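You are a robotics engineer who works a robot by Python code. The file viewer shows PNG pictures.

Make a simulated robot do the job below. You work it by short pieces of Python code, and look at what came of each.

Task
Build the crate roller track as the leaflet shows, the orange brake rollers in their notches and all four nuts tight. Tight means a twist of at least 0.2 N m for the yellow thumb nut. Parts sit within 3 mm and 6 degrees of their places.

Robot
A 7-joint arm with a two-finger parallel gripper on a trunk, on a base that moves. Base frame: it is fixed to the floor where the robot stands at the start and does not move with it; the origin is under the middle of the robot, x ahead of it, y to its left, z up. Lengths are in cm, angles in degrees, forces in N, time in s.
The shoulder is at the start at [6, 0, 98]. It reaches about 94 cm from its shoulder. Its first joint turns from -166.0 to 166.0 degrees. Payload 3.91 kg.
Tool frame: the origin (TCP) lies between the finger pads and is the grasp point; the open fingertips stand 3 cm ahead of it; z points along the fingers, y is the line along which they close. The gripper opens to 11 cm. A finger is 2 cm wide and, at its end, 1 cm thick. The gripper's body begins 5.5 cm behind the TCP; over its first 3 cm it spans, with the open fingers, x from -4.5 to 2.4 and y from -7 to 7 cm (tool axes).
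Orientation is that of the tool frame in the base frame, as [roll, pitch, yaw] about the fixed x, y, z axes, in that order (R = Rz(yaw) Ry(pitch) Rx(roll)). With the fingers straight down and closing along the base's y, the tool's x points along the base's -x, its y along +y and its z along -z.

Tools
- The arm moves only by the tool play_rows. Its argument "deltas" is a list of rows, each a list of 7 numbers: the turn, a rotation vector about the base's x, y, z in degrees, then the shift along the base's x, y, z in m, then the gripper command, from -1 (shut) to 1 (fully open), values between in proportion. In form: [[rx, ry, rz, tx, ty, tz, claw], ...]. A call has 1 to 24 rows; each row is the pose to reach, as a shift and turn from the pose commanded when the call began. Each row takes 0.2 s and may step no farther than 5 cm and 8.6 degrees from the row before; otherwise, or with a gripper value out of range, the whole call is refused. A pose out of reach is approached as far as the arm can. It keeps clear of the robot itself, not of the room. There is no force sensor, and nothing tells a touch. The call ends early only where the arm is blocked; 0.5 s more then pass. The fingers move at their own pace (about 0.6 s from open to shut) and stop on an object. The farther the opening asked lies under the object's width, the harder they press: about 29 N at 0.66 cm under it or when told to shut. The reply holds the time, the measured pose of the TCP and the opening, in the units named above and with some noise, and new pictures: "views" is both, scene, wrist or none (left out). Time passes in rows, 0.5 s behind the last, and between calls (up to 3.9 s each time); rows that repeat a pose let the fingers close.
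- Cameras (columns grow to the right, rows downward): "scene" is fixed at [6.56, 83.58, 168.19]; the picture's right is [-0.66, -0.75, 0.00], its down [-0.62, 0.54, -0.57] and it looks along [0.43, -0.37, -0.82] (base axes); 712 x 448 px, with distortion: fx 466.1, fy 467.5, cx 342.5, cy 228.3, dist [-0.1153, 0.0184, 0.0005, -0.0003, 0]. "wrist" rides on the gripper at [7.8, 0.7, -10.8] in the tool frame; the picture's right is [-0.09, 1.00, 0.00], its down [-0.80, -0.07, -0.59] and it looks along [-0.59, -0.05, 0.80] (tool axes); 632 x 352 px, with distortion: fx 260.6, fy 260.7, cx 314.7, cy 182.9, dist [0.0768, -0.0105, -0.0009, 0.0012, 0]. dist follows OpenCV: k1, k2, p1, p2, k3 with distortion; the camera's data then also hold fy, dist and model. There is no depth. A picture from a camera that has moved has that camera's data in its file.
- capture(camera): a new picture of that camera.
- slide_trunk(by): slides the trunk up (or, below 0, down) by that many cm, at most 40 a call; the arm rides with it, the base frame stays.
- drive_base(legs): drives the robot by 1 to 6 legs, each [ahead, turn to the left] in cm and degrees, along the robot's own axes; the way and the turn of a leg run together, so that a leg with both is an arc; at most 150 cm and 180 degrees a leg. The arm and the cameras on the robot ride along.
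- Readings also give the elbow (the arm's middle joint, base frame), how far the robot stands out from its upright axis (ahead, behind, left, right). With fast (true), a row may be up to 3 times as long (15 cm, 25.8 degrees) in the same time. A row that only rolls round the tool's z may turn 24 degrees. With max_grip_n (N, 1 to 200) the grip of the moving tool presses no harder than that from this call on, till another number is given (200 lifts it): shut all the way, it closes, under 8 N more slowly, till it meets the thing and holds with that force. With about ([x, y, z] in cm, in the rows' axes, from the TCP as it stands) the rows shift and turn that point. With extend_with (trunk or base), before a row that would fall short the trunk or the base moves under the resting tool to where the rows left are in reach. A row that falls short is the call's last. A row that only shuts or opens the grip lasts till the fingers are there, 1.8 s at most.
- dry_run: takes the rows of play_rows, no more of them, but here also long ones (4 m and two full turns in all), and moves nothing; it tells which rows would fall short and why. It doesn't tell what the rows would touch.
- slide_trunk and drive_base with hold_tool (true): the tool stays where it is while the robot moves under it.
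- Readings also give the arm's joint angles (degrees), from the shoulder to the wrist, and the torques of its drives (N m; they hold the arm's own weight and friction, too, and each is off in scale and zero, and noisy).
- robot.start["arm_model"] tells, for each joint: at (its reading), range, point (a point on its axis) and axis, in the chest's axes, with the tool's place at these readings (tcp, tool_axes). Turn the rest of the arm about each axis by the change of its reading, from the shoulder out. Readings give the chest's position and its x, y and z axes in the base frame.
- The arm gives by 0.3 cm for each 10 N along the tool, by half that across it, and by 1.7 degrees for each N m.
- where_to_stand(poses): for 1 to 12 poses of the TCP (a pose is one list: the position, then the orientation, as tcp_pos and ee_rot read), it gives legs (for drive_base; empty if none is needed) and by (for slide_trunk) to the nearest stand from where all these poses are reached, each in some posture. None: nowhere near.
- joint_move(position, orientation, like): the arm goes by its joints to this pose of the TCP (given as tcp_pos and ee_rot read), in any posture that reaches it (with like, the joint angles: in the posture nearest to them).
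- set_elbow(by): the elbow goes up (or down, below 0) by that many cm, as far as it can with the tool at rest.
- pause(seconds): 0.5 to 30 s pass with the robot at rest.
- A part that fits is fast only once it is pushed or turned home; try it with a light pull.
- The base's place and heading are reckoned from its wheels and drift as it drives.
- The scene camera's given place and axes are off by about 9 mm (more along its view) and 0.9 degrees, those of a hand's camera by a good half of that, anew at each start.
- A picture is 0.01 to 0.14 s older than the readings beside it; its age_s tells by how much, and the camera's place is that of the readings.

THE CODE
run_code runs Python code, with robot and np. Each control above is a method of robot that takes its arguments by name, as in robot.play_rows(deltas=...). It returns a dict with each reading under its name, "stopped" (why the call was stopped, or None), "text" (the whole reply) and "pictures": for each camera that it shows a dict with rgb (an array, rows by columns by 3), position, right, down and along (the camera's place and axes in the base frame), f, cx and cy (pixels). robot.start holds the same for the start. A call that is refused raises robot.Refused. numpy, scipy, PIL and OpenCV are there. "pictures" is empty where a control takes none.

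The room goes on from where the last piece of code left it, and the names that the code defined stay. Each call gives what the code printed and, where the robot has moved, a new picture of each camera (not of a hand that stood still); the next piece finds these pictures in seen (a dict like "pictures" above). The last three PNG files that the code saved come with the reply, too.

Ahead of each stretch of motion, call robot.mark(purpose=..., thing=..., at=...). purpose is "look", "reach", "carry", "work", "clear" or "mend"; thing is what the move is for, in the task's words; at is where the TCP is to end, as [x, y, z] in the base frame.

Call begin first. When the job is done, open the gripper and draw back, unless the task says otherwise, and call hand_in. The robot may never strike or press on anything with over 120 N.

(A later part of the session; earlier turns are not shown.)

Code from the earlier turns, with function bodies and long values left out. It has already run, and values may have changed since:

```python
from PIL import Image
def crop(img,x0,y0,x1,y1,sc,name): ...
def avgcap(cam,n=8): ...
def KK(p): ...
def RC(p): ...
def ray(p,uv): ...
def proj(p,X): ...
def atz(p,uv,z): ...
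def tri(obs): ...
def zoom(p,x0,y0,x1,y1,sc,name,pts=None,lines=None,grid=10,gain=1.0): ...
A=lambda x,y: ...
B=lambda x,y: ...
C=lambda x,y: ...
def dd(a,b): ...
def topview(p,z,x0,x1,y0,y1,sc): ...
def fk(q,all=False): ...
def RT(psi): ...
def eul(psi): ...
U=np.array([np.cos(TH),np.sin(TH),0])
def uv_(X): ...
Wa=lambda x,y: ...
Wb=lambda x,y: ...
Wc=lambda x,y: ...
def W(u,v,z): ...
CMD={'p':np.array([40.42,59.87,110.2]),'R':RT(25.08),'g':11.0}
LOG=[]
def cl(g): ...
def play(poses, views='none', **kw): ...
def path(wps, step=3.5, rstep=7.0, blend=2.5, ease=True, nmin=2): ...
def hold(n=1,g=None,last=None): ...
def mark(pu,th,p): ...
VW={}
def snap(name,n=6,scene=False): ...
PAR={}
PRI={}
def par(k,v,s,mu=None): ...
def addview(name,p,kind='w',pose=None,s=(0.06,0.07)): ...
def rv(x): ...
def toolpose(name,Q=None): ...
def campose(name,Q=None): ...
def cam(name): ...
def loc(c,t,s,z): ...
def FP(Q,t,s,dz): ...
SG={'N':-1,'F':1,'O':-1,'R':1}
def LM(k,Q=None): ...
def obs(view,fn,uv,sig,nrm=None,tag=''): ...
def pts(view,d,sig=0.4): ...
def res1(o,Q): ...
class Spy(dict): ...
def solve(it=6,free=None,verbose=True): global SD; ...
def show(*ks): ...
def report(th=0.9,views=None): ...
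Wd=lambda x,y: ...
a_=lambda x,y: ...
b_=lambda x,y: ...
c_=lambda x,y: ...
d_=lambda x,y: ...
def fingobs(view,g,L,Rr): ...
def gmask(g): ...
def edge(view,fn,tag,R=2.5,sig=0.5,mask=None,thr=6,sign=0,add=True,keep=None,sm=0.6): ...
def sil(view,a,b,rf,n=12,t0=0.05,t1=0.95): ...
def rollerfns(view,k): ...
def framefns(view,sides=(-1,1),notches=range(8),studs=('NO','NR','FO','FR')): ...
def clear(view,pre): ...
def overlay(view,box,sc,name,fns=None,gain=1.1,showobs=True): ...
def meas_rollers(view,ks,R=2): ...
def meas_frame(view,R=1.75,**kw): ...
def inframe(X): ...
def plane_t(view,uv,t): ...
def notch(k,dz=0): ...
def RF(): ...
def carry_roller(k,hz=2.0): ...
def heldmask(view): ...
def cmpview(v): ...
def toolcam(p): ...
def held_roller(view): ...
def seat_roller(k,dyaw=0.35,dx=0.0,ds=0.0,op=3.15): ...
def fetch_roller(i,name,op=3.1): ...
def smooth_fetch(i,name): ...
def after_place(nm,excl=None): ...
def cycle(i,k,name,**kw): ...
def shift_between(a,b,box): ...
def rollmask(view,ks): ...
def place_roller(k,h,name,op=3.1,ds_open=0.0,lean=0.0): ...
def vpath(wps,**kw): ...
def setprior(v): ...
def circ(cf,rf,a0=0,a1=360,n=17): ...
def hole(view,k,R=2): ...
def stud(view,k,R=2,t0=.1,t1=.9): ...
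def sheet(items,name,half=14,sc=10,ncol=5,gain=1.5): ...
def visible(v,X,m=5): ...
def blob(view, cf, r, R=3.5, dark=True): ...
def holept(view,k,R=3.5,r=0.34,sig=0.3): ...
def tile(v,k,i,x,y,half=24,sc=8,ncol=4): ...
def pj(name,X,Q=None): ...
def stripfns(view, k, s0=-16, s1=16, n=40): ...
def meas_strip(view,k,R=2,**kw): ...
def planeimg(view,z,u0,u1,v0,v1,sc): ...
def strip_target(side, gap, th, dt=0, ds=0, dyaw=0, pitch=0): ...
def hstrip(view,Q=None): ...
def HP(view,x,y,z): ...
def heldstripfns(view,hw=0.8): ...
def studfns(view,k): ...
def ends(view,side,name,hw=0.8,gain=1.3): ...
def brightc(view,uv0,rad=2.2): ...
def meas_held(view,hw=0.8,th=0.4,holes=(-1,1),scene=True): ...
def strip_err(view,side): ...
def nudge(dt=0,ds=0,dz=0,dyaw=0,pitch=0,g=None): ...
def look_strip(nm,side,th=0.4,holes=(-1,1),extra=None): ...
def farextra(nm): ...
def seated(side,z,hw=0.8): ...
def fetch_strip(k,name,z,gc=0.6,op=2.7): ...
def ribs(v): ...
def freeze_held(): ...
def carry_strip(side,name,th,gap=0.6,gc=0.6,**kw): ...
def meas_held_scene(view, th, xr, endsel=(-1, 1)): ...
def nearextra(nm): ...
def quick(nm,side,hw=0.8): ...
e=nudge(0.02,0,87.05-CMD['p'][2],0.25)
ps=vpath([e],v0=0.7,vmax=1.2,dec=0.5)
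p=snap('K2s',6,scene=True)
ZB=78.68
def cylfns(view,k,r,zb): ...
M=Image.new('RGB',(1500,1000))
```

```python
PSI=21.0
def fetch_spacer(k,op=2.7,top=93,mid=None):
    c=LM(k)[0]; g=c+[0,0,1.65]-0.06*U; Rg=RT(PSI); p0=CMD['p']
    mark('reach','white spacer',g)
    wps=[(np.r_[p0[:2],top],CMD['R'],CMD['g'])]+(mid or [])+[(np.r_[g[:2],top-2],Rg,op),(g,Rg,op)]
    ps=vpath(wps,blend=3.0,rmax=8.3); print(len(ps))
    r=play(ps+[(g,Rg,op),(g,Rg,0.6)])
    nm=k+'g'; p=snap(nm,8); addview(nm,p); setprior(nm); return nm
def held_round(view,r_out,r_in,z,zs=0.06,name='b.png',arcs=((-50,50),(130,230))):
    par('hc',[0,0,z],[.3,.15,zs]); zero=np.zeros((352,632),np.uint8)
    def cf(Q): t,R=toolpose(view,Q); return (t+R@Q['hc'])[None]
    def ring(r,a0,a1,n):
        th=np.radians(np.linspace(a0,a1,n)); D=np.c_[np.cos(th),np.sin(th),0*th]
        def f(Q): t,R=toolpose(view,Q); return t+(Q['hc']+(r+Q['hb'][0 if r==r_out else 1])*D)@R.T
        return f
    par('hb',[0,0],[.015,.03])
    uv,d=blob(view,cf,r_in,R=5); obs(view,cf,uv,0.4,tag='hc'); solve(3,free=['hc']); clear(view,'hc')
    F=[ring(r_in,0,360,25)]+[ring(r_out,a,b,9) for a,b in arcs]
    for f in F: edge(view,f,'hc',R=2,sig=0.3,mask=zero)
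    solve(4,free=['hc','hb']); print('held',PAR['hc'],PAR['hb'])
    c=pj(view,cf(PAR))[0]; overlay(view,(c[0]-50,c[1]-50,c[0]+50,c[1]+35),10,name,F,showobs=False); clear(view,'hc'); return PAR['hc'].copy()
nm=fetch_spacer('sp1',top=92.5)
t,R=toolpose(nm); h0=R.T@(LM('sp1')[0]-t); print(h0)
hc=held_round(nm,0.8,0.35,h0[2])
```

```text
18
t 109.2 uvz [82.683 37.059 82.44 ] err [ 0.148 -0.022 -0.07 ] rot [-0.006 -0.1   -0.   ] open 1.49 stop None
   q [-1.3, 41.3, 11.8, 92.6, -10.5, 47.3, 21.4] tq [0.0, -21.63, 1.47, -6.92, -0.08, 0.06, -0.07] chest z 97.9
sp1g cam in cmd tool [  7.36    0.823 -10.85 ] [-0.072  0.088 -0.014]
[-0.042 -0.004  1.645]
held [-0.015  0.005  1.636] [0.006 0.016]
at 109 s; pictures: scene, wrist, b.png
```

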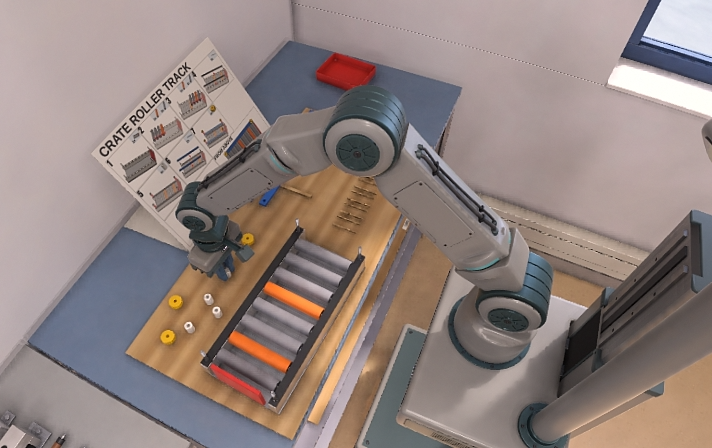

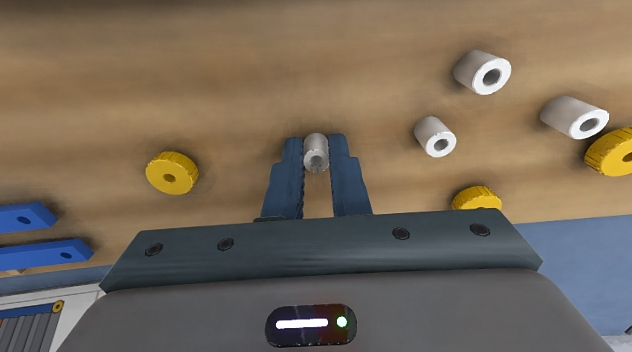

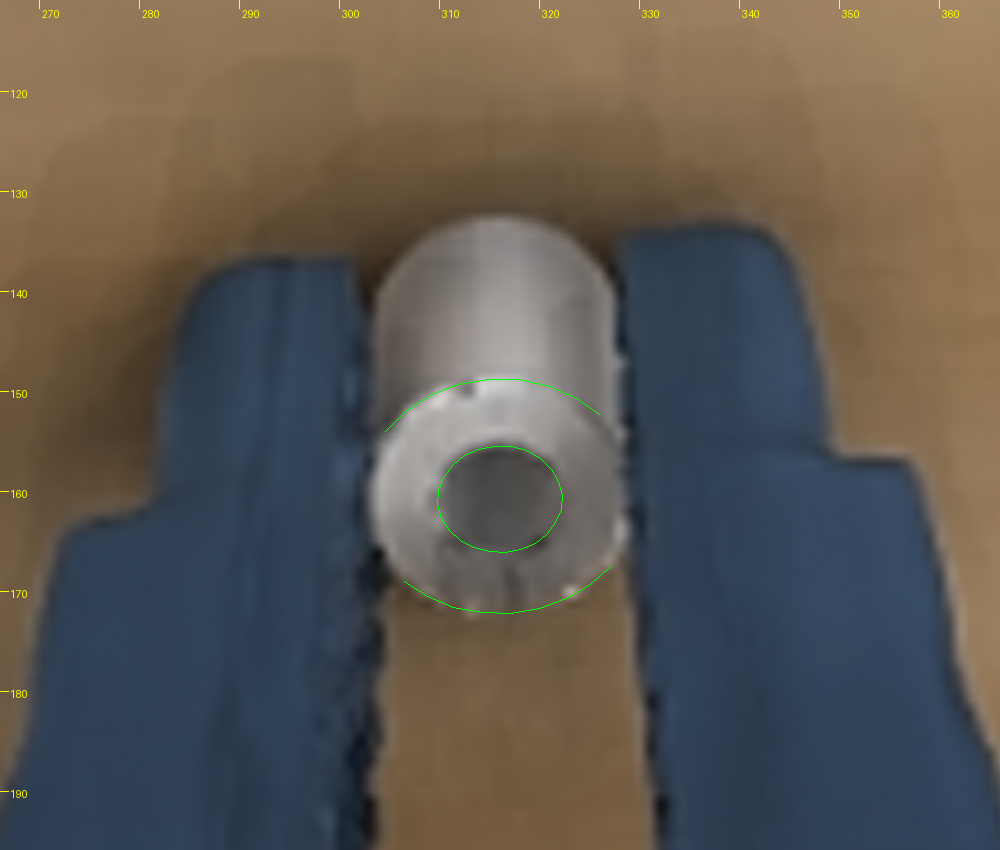

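```python
def addholes(nm,ks):
    for k in ks:
        if visible(nm,LM(k),10): print(k,holept(nm,k,R=3,r={'n':.28,'s':.35,'b':.34}[k[0]]),end=' ')
    print()
addholes(nm,['nut1','nut3','sp2','sp3','sp4','b1a','b2a']); solve(3)
def carry_round(hc,stud,length,gap,name,gc=0.6,psi=None,final=None,lift=None):
    R=RT(PSI if psi is None else psi); n=LM(stud+'t')[0]+[0,0,gap+length]-R@hc; p0=CMD['p']
    mark('carry',name,n-[0,0,gap+(final or 4.3)])
    top=lift or n[2]+1.0
    ps=vpath([(np.r_[p0[:2],top],CMD['R'],gc),(np.r_[n[:2],top+.5],R,gc),(n,R,gc)],blend=[4,1.5],dec=0.5,rmax=8.3); print(len(ps))
    return play(ps)
def stud_look(nm,k,hc,length,R=3):
    p=snap(nm,8); addview(nm,p); setprior(nm)
    t,Rt=toolpose(nm); th=np.linspace(0,2*np.pi,25)
    def ring(z,r): return lambda Q:toolpose(nm,Q)[0]+(hc+np.c_[r*np.cos(th),r*np.sin(th),z+0*th])@toolpose(nm,Q)[1].T
    c=pj(nm,LM(k+'t'))[0]
    overlay(nm,(c[0]-55,c[1]-45,c[0]+55,c[1]+55),10,'a.png',studfns(nm,k)+[ring(0,.35)]+seated(SG[k[0]],0.4),showobs=False,gain=1.2)
    X=t+Rt@(hc+[0,0,length]); print('bottom - stud top (frame axes)',inframe(X)-inframe(LM(k+'t')[0]))
r=carry_round(hc,'FO',2.2,2.4,'white spacer onto its stud')
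stud_look('sp1p','FO',hc,2.2)
```

```text
nut1 [ 0.225 -0.975] sp2 [ 0.125 -0.7  ] sp3 [ 0.45 -1.  ] sp4 [-0.05 -0.65] b1a [-0.175 -0.725] b2a [-0.25  -0.675] 
11
t 111.7 uvz [71.839 23.56  94.64 ] err [ 0.056  0.08  -0.076] rot [-0.006 -0.1   -0.   ] open 1.49 stop None
   q [14.7, 16.3, 10.7, 111.3, -3.7, 52.8, 1.9] tq [-0.48, -14.47, 0.38, -7.18, -0.16, -0.06, -0.01] chest z 97.9
sp1p cam in cmd tool [  7.39    0.872 -10.754] [-0.008  0.108 -0.032]
bottom - stud top (frame axes) [-0.015  0.042  2.369]
at 112 s; pictures: scene, wrist, a.png
```

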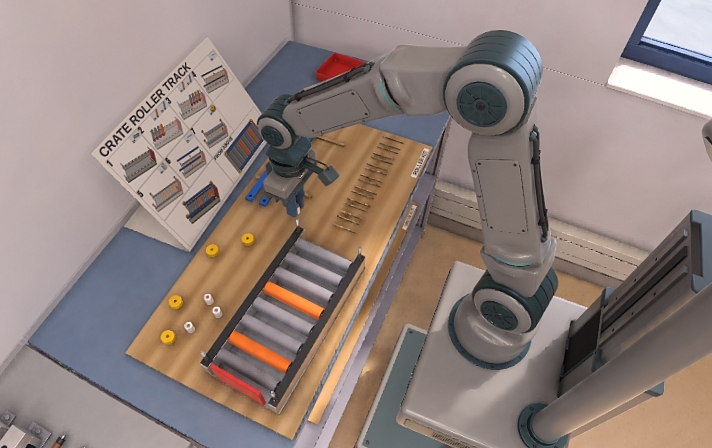

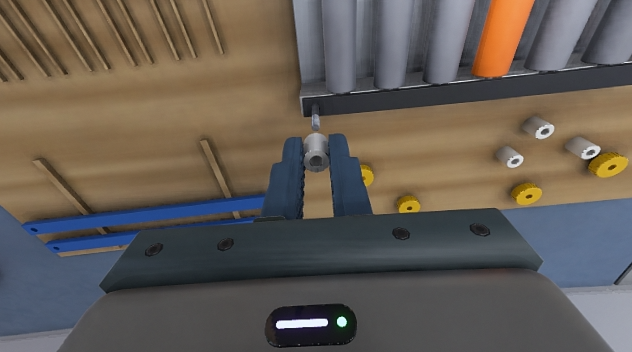

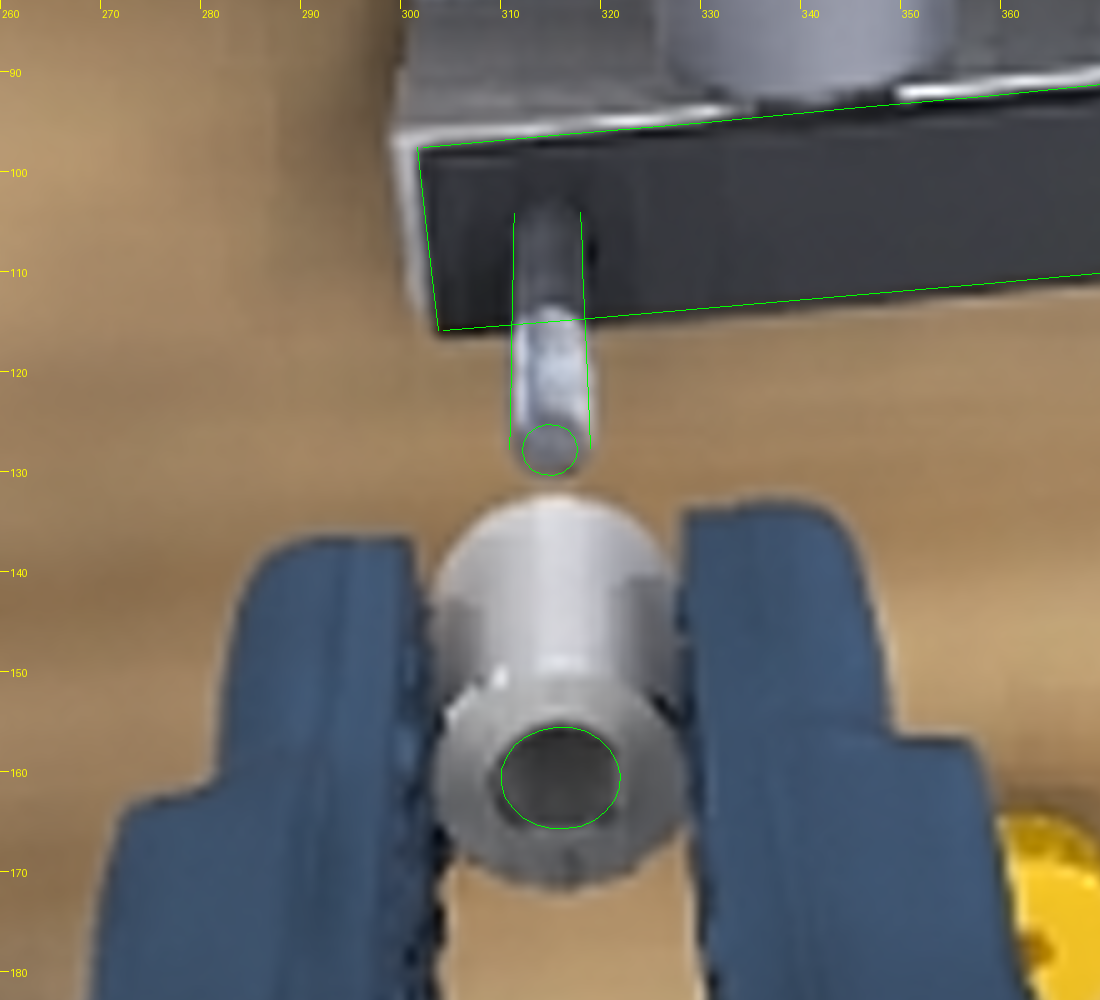

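```python
def slide_on(nm,k,hc,length,zseat,corr=(0,0),extra=0.08):
    t,Rt=toolpose(nm); X=t+Rt@(hc+[0,0,length]); e=inframe(X)-inframe(LM(k+'t')[0]); gap=e[2]
    dt,ds=-e[0]+corr[0],-e[1]+corr[1]; total=gap+PAR['fd'][2]-zseat-extra
    zs=[gap*.3,gap*.65,gap-.3,gap+.1,gap+.6]; z=zs[-1]
    while total-z>1.5: z+=1.0; zs.append(z)
    zs+=[z+(total-z)*.65,total]
    return [nudge(dt,ds,-z) for z in zs]
r=play(slide_on('sp1p','FO',hc,2.2,0.4,corr=(0,0.01)))
def seat_look(nm,k,hc):
    p=snap(nm,6); addview(nm,p); setprior(nm); th=np.linspace(0,2*np.pi,25)
    ring=lambda z,r:(lambda Q:toolpose(nm,Q)[0]+(hc+np.c_[r*np.cos(th),r*np.sin(th),z+0*th])@toolpose(nm,Q)[1].T)
    overlay(nm,(265,110,365,210),8,'a.png',[studfns(nm,k)[0],ring(0,.8)]+seated(SG[k[0]],0.4),showobs=False,gain=1.4)
seat_look('sp1q','FO',hc)
```

```text
t 114.1 uvz [72.071 23.443 87.99 ] err [ 0.276 -0.004 -0.046] rot [-0.006 -0.1   -0.   ] open 1.49 stop None
   q [15.4, 22.5, 11.6, 115.2, -6.5, 42.9, 4.2] tq [-0.37, -15.95, 0.53, -6.95, -0.14, -0.03, -0.02] chest z 97.87
sp1q cam in cmd tool [  7.466   0.746 -10.684] [-0.025  0.081 -0.125]
at 114 s; pictures: scene, wrist, a.png
```

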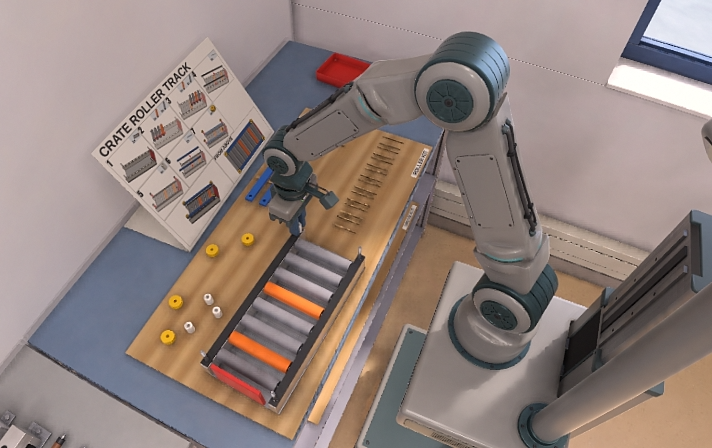

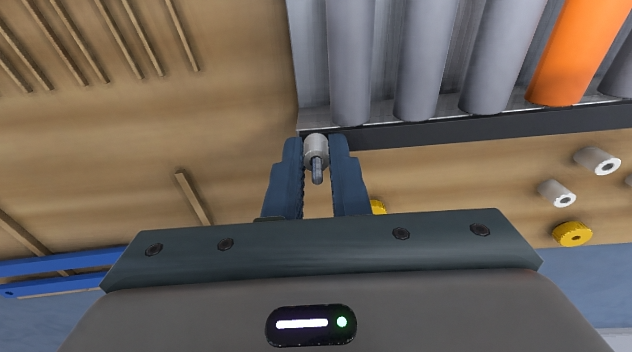

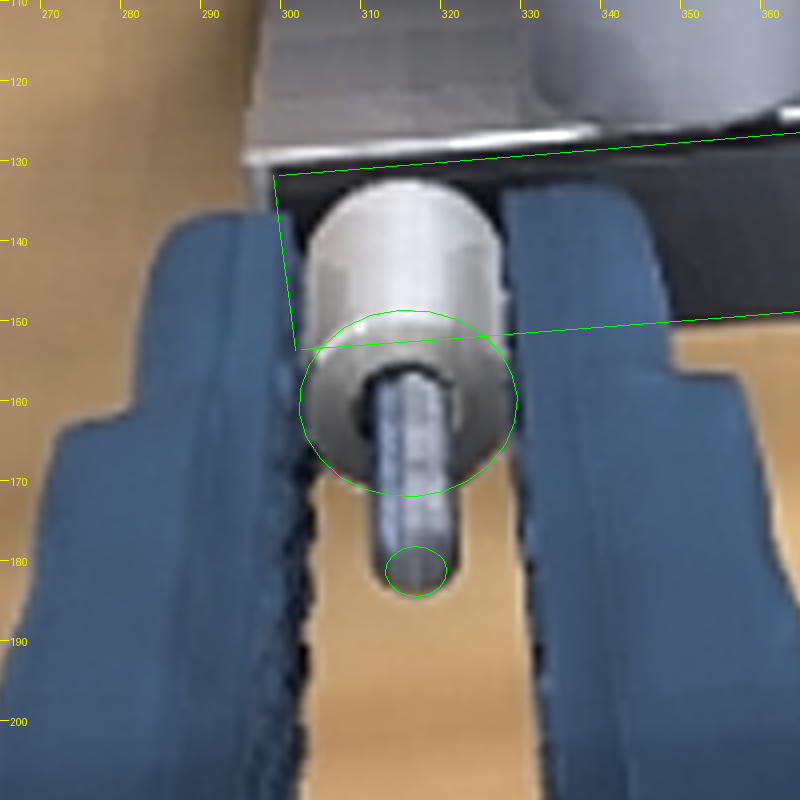

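```python
def fetch_spacer(k,op=2.7,top=94.5):
    c=LM(k)[0]; g=c+[0,0,1.65]-0.06*U; Rg=RT(PSI); p0=CMD['p']
    mark('reach','white spacer',g)
    st=(p0,CMD['R'],op)
    ps=[st]+vpath([(np.r_[p0[:2],top],CMD['R'],op),(np.r_[g[:2],top-2.5],Rg,op),(g,Rg,op)],blend=[2.8,3.5],rmax=8.3,start=st); print(len(ps))
    r=play(ps+[(g,Rg,op),(g,Rg,0.6)])
    nm=k+'g'; p=snap(nm,8); addview(nm,p); setprior(nm); return nm
def spacer_cycle(k,stud):
    nm=fetch_spacer(k)
    t,R=toolpose(nm); h0=R.T@(LM(k)[0]-t); print(h0)
    hc=held_round(nm,0.8,0.35,h0[2])
    if not 1.4<LOG[-1]['r']['opening']<1.6 or np.abs(hc[:2]).max()>.3: print('CHECK'); return hc
    carry_round(hc,stud,2.2,2.4,'white spacer onto its stud'); stud_look(k+'p',stud,hc,2.2); return hc
hc=spacer_cycle('sp3','NO')
```

```text
14
t 117.9 uvz [79.518 45.886 82.49 ] err [ 0.236  0.071 -0.014] rot [-0.006 -0.1   -0.   ] open 1.4 stop None
   q [-10.1, 40.3, 12.7, 94.7, -11.3, 46.3, 31.7] tq [-0.13, -20.74, 1.48, -6.8, -0.06, 0.01, -0.05] chest z 97.87
sp3g cam in cmd tool [  7.512   0.701 -10.766] [ 0.022  0.082 -0.119]
[-0.059  0.004  1.638]
held [-0.035 -0.013  1.645] [-0.011  0.023]
CHECK
at 118 s; pictures: scene, wrist, b.png
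```

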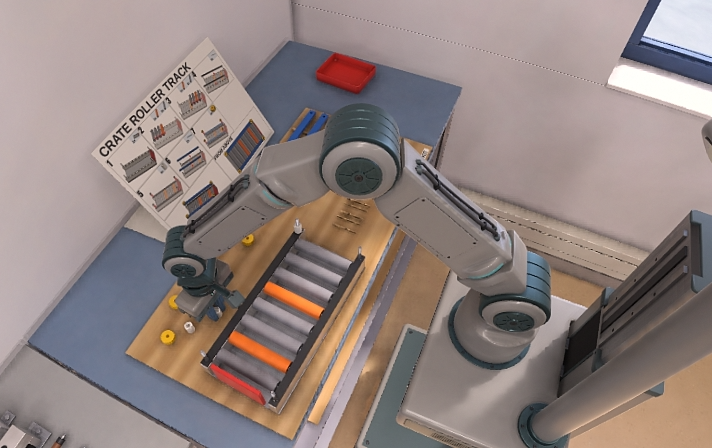

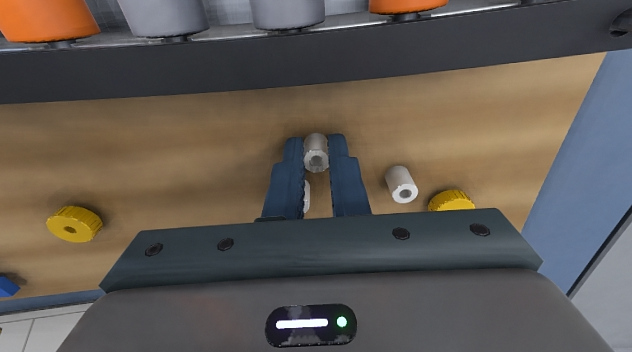

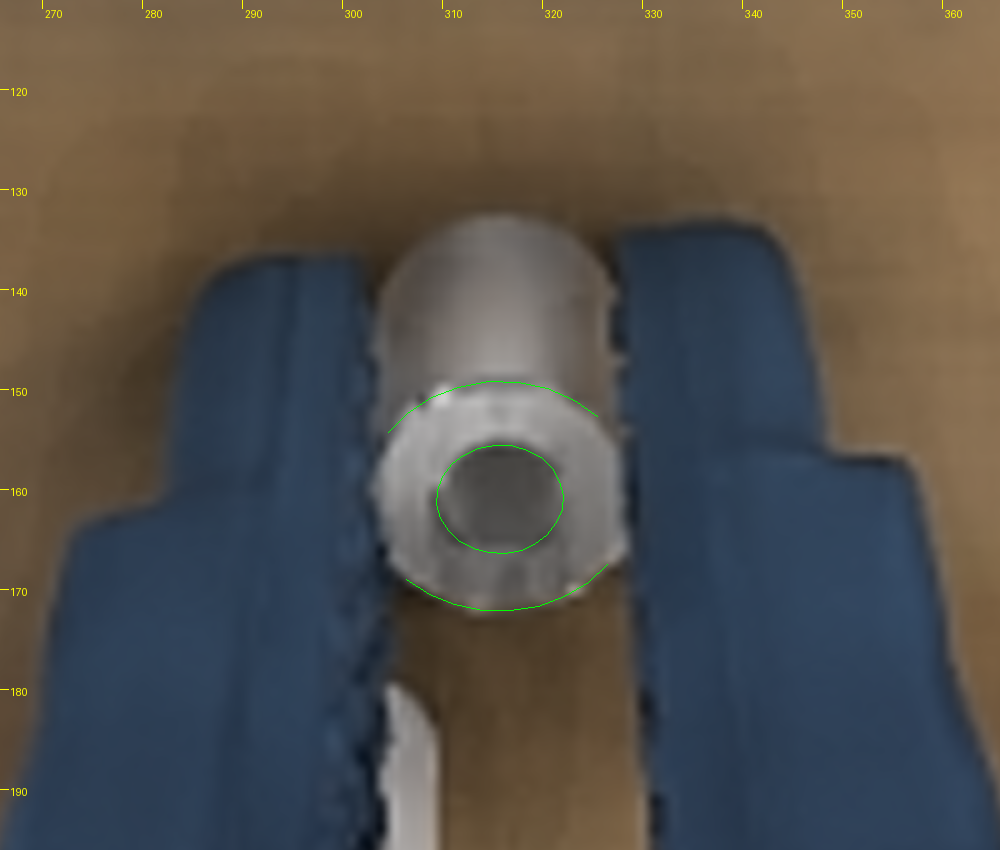

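```python
carry_round(hc,'NO',2.2,2.4,'white spacer onto its stud'); stud_look('sp3p','NO',hc,2.2)
```

```text
14
t 121.1 uvz [57.093 24.313 94.65 ] err [ 0.074 -0.109 -0.075] rot [-0.006 -0.1   -0.   ] open 1.4 stop None
   q [13.8, -3.8, 7.2, 136.7, 0.6, 47.2, -3.1] tq [-0.06, -6.76, 0.02, -6.76, -0.12, -0.06, -0.04] chest z 97.95
sp3p cam in cmd tool [  7.519   0.692 -10.745] [ 0.004  0.121 -0.136]
bottom - stud top (frame axes) [-0.04  -0.048  2.367]
at 121 s; pictures: scene, wrist, a.png
```

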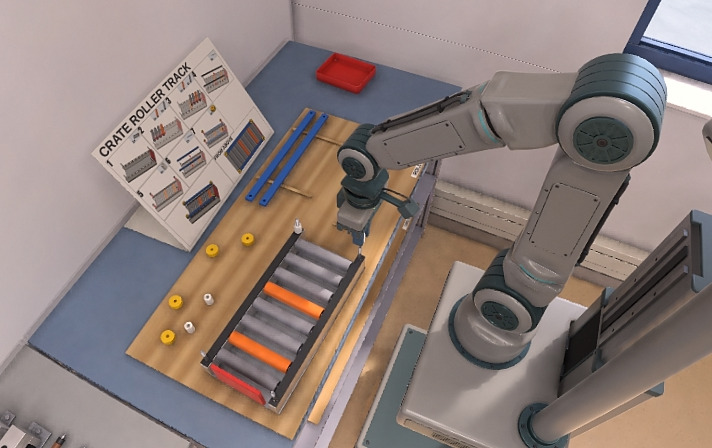

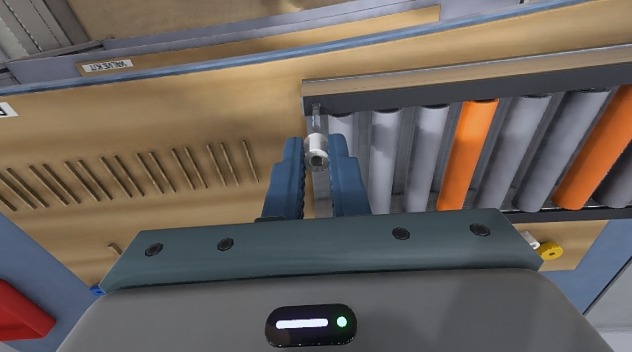

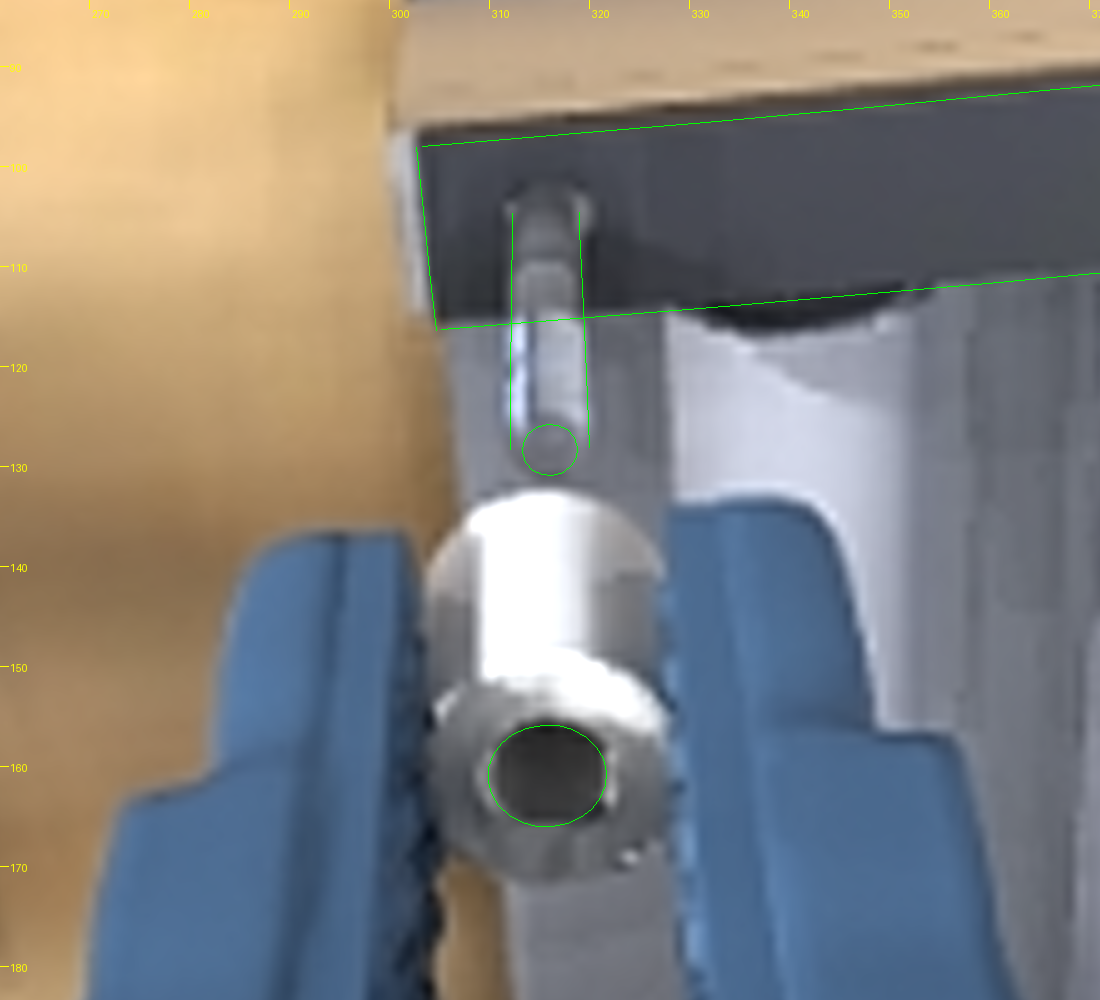

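```python
r=play(slide_on('sp3p','NO',hc,2.2,0.4,corr=(-0.04,-0.02))); seat_look('sp3q','NO',hc)
```

```text
t 123.5 uvz [57.188 24.545 88.08 ] err [0.167 0.094 0.033] rot [-0.006 -0.1   -0.   ] open 1.4 stop None
   q [13.2, 4.8, 7.3, 141.6, -1.1, 33.7, -1.0] tq [-0.22, -8.64, 0.18, -5.52, -0.09, 0.16, -0.05] chest z 97.95
sp3q cam in cmd tool [  7.537   0.756 -10.793] [ 0.13   0.095 -0.034]
at 123 s; pictures: scene, wrist, a.png
```

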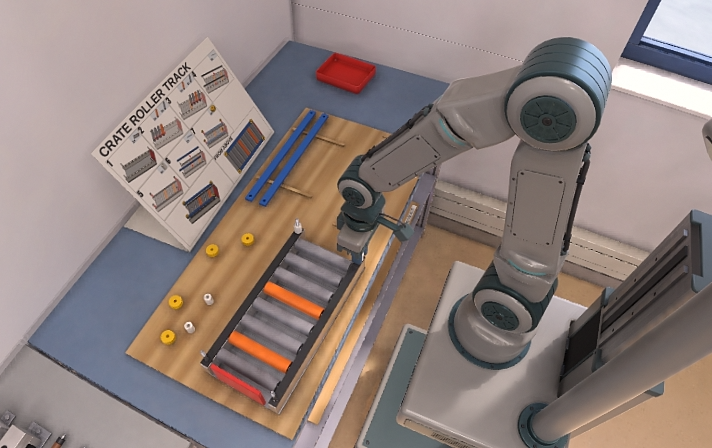

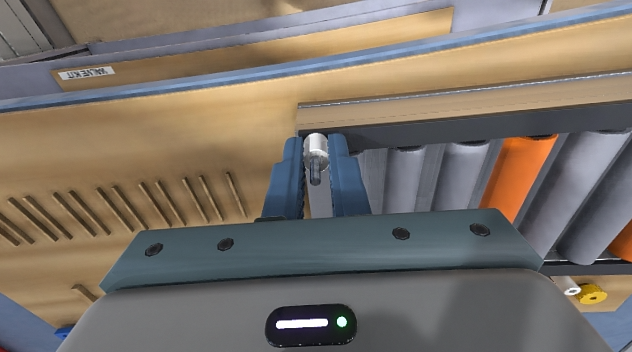

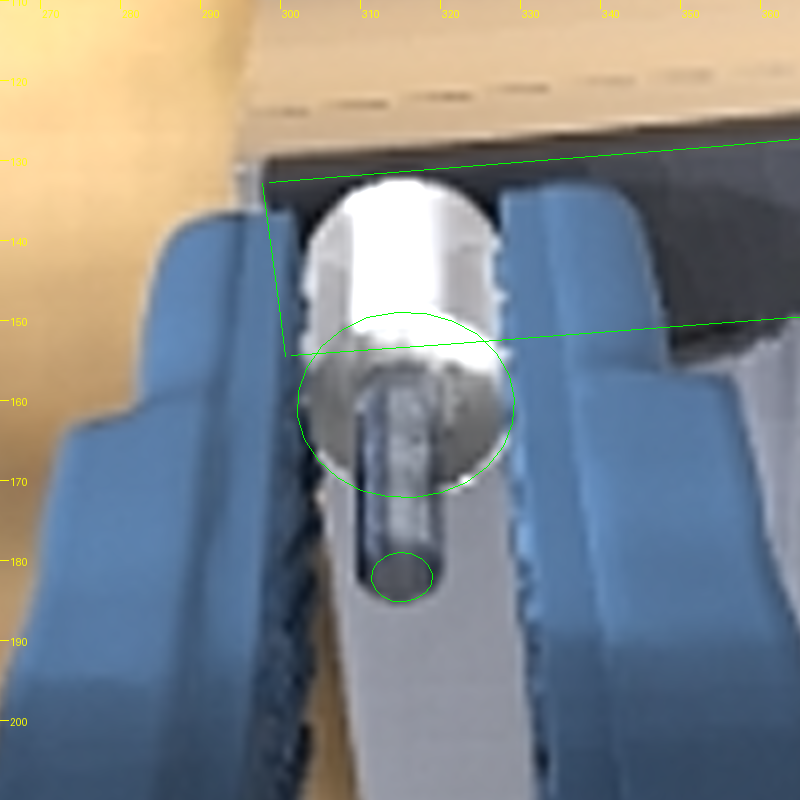

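```python
def spacer_cycle(k,stud):
    nm=fetch_spacer(k)
    t,R=toolpose(nm); h0=R.T@(LM(k)[0]-t); print(h0)
    hc=held_round(nm,0.8,0.35,h0[2])
    if not 1.3<LOG[-1]['r']['opening']<1.6 or np.abs(hc[:2]).max()>.3: print('CHECK'); return hc
    carry_round(hc,stud,2.2,2.4,'white spacer onto its stud'); stud_look(k+'p',stud,hc,2.2); return hc
hc=spacer_cycle('sp2','NR')
```

```text
16
t 127.7 uvz [82.699 44.184 82.43 ] err [ 0.144  0.11  -0.074] rot [-0.106 -0.094 -0.   ] open 1.47 stop None
   q [-8.0, 43.6, 12.6, 88.5, -11.4, 49.3, 28.7] tq [-0.11, -21.97, 1.6, -7.13, -0.08, 0.04, -0.06] chest z 97.91
sp2g cam in cmd tool [  7.449   0.782 -10.706] [ 0.02   0.161 -0.054]
[-0.069 -0.02   1.607]
held [-0.094 -0.009  1.602] [ 0.003 -0.003]
13
t 130.7 uvz [59.176 57.025 94.61 ] err [ 0.18   0.035 -0.072] rot [-0.006 -0.1   -0.   ] open 1.47 stop None
   q [-25.6, 15.4, 20.0, 113.5, -6.5, 52.3, 53.0] tq [-0.26, -13.19, 0.83, -7.08, -0.14, -0.07, -0.03] chest z 97.91
sp2p cam in cmd tool [  7.399   0.845 -10.618] [ 0.068  0.035 -0.107]
bottom - stud top (frame axes) [0.019 0.024 2.337]
at 131 s; pictures: scene, wrist, b.png, a.png
```

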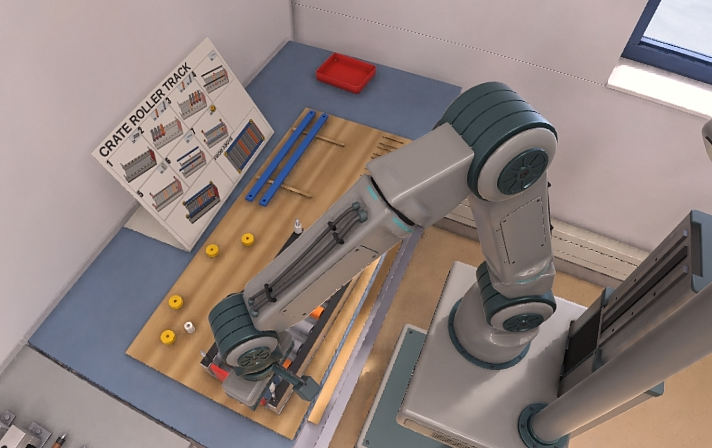

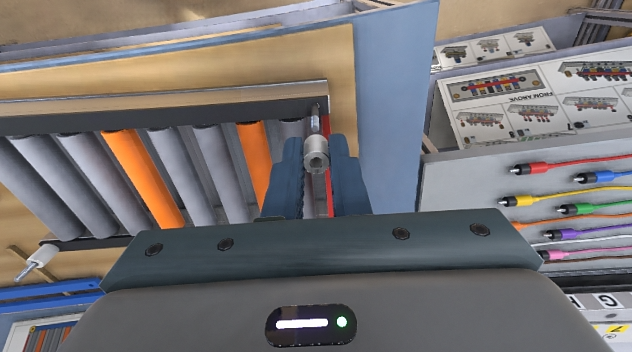

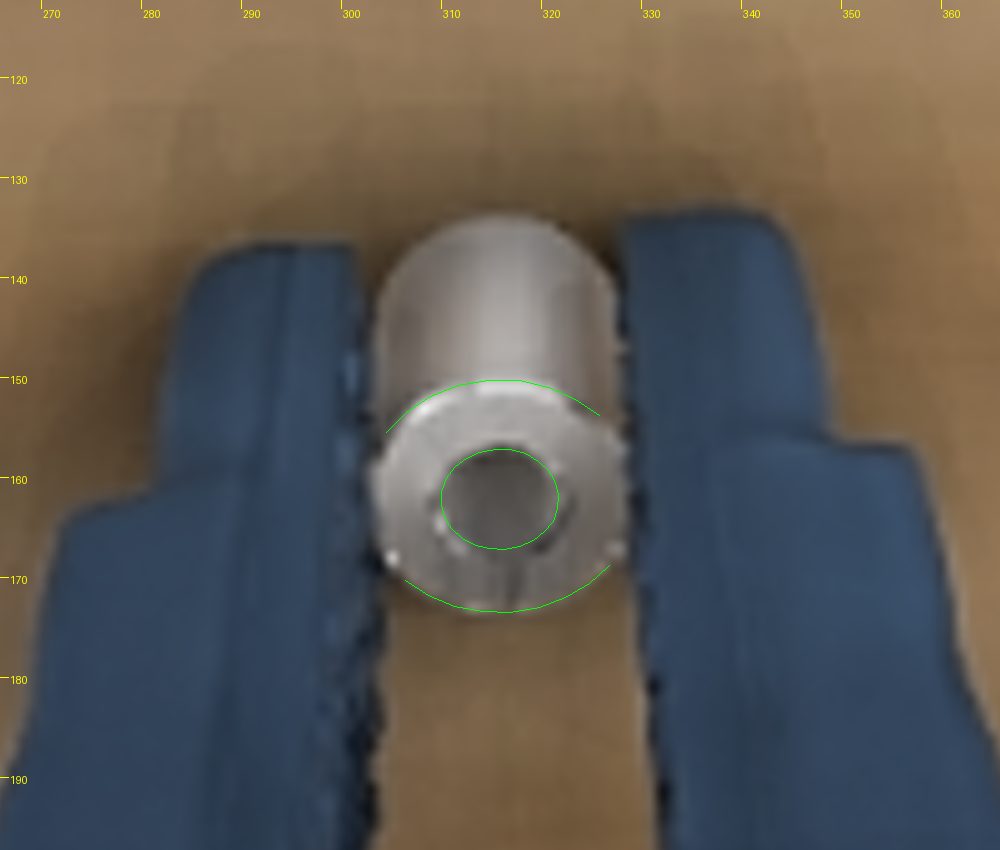

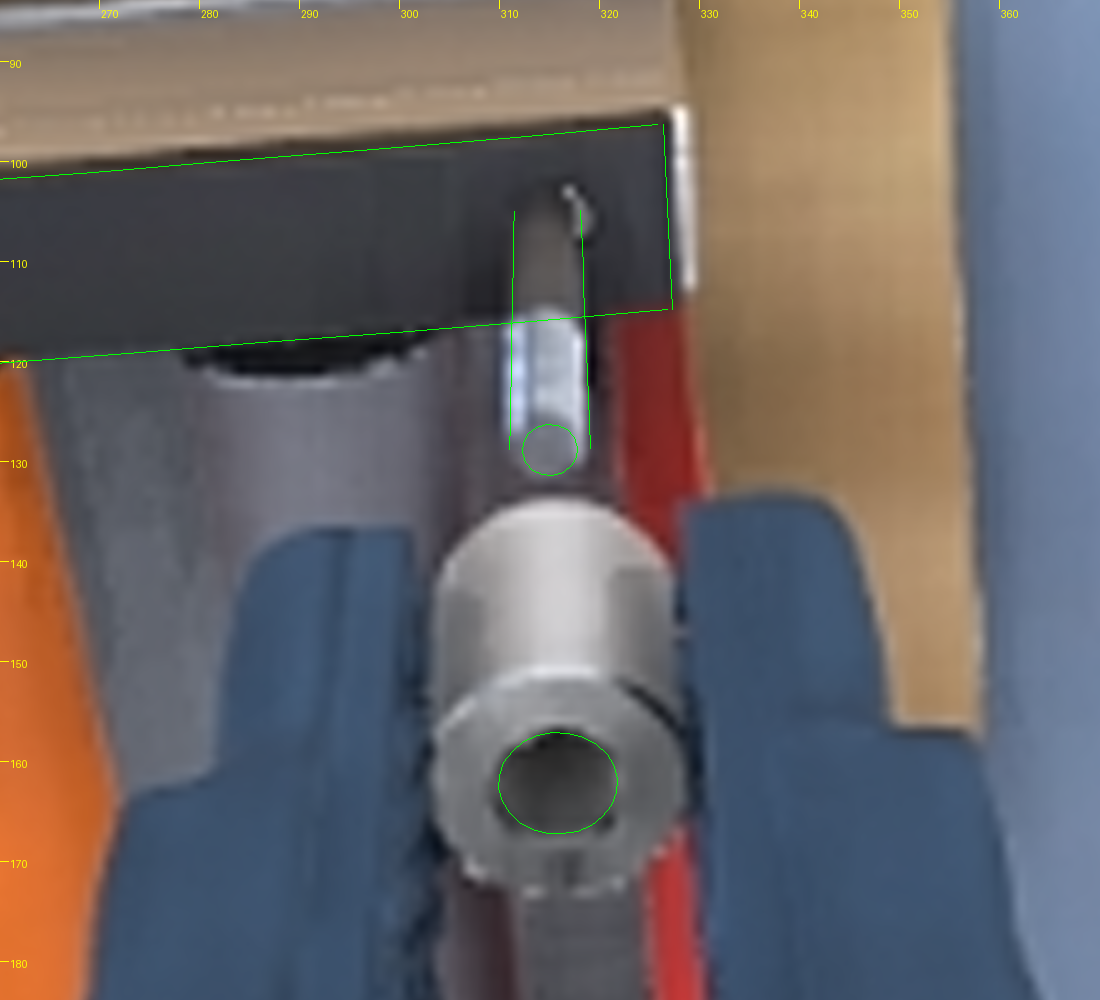

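```python
r=play(slide_on('sp2p','NR',hc,2.2,0.4,corr=(-0.03,-0.03))); seat_look('sp2q','NR',hc)
```

```text
t 133.0 uvz [59.134 56.934 87.9  ] err [ 0.191 -0.005 -0.134] rot [-0.1    0.006 -0.   ] open 1.47 stop None
   q [-27.4, 21.7, 18.3, 117.6, -9.8, 42.3, 55.7] tq [-0.21, -15.18, 1.02, -6.28, -0.12, -0.08, -0.03] chest z 97.91
sp2q cam in cmd tool [  7.317   0.789 -10.836] [ 0.16   0.109 -0.062]
at 133 s; pictures: scene, wrist, a.png
```

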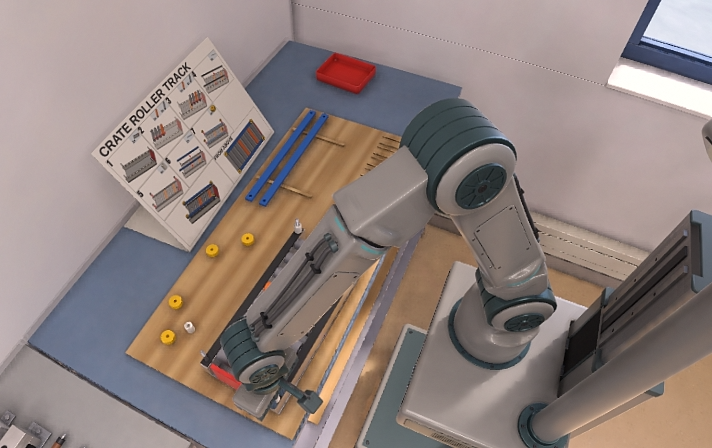

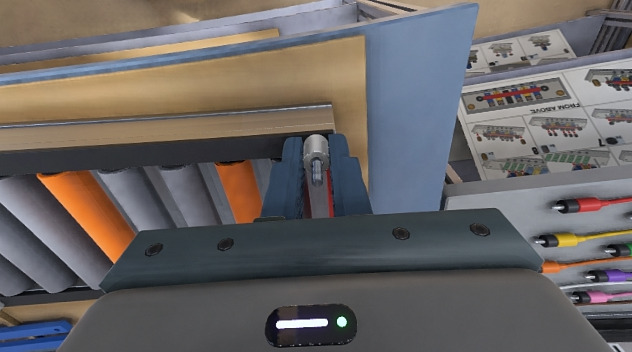

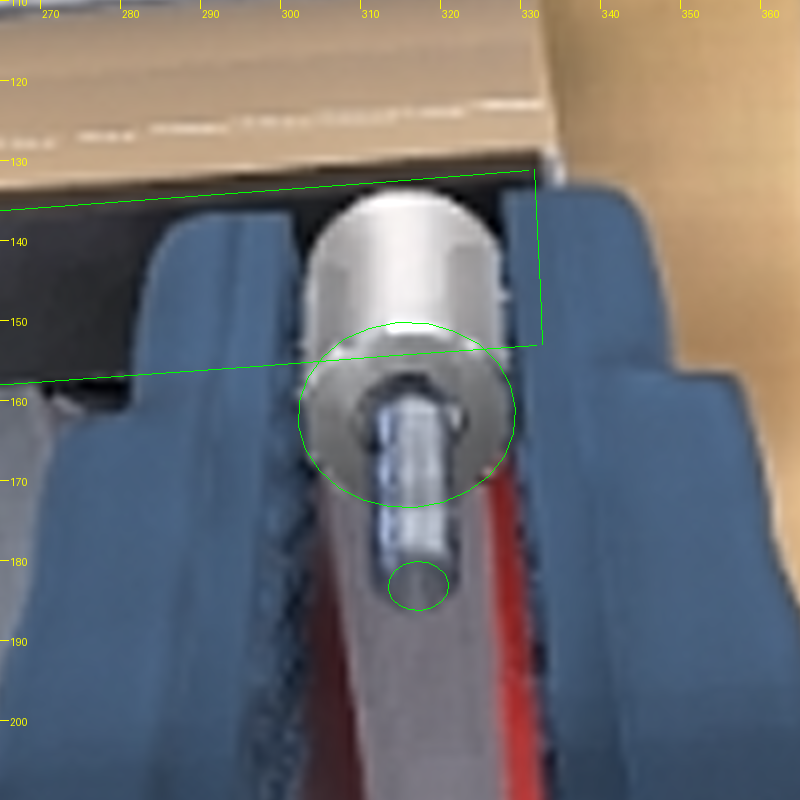

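```python
hc=spacer_cycle('sp4','FR')
```

```text
14
t 136.9 uvz [82.763 51.1   82.37 ] err [ 0.194  0.017 -0.134] rot [-0.1    0.006 -0.   ] open 1.47 stop None
   q [-14.5, 46.8, 13.2, 81.9, -12.0, 52.9, 35.0] tq [-0.02, -23.4, 1.62, -7.42, -0.08, 0.02, -0.05] chest z 97.88
sp4g cam in cmd tool [  7.305   0.754 -10.976] [ 0.069  0.23  -0.152]
[-0.026  0.01   1.657]
held [-0.067 -0.012  1.653] [0.001 0.011]
10
t 139.3 uvz [73.996 56.073 94.74 ] err [0.228 0.005 0.007] rot [-0.006 -0.1   -0.   ] open 1.47 stop None
   q [-19.0, 30.5, 17.3, 89.9, -9.9, 61.2, 42.8] tq [-0.26, -18.9, 1.43, -7.65, -0.11, -0.05, -0.02] chest z 97.92
sp4p cam in cmd tool [  7.212   0.646 -10.767] [-0.028  0.067  0.026]
bottom - stud top (frame axes) [ 0.076 -0.03   2.394]
at 139 s; pictures: scene, wrist, b.png, a.png
```

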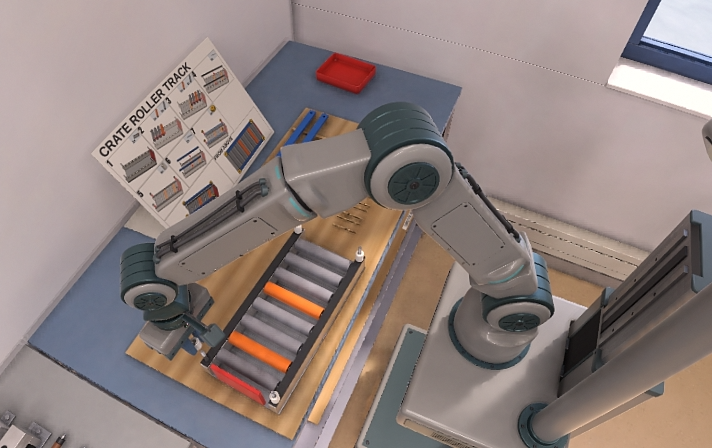

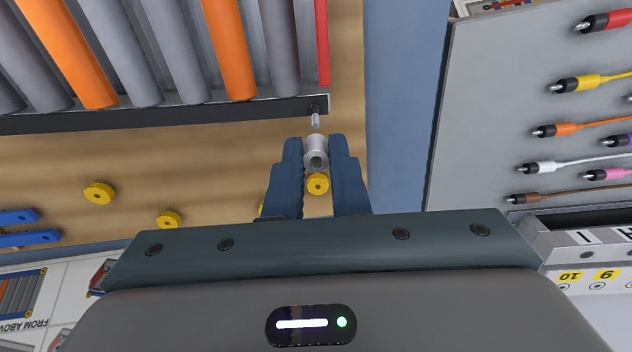

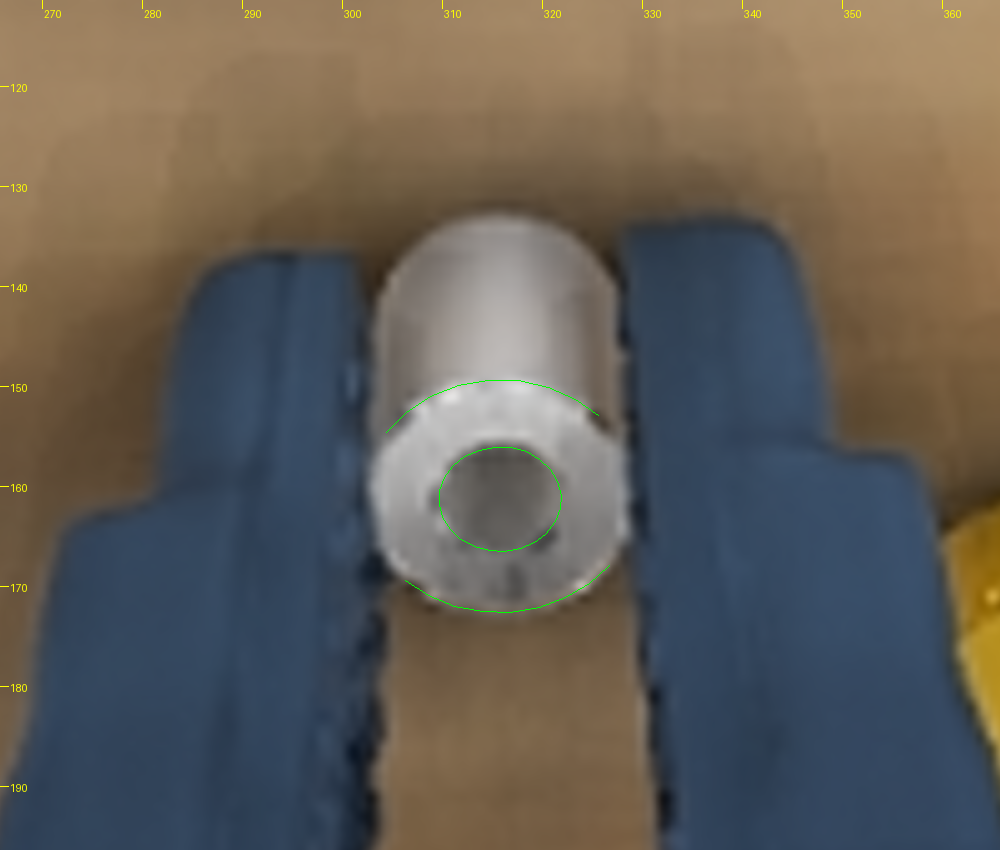

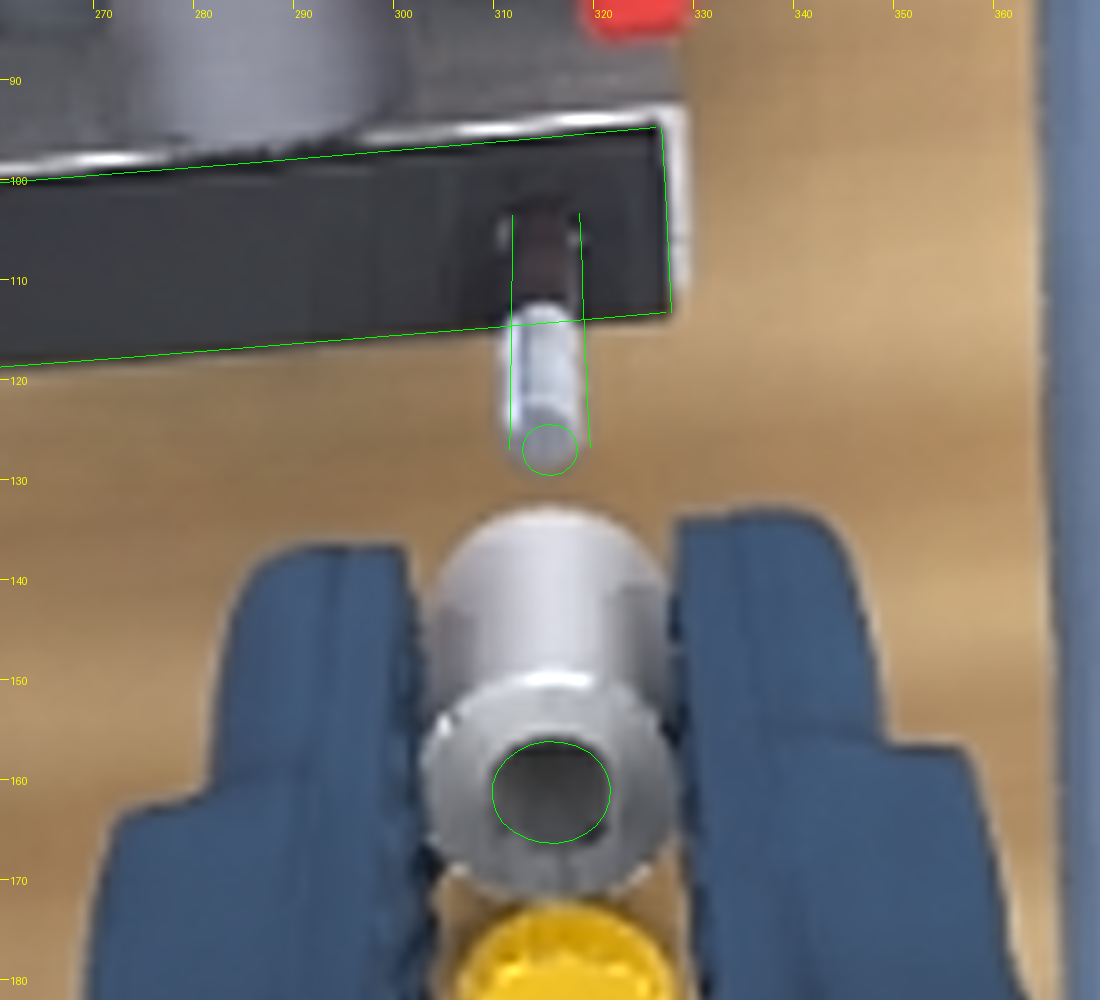

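```python
sheet([(v,LM(k+'t'),studfns(v,k)[:1],k) for v,k in[('sp1p','FO'),('sp3p','NO'),('sp2p','NR'),('sp4p','FR'),('sp1q','FO'),('sp3q','NO'),('sp2q','NR')]],'a.png',half=9,sc=20,ncol=4,gain=1.3)
addholes('sp4p',['nut1','nut2','nut4','b1a','b2a']); solve(3); print(PAR['v_sp4p'],PRI['v_sp4p'][0])
t,Rt=toolpose('sp4p'); print(inframe(t+Rt@(hc+[0,0,2.2]))-inframe(LM('FRt')[0]))
```

```text
nut1 [-0.725 -0.55 ] nut4 [-0.35  -0.125] b1a [-0.75  -0.575] b2a [-0.725 -0.65 ] 
[ 0.101  0.026 -0.002  0.03  -0.012  0.056] [ 0.082 -0.003 -0.006  0.03   0.006  0.007]
[ 0.114 -0.006  2.394]
at 139 s; pictures: a.png
```

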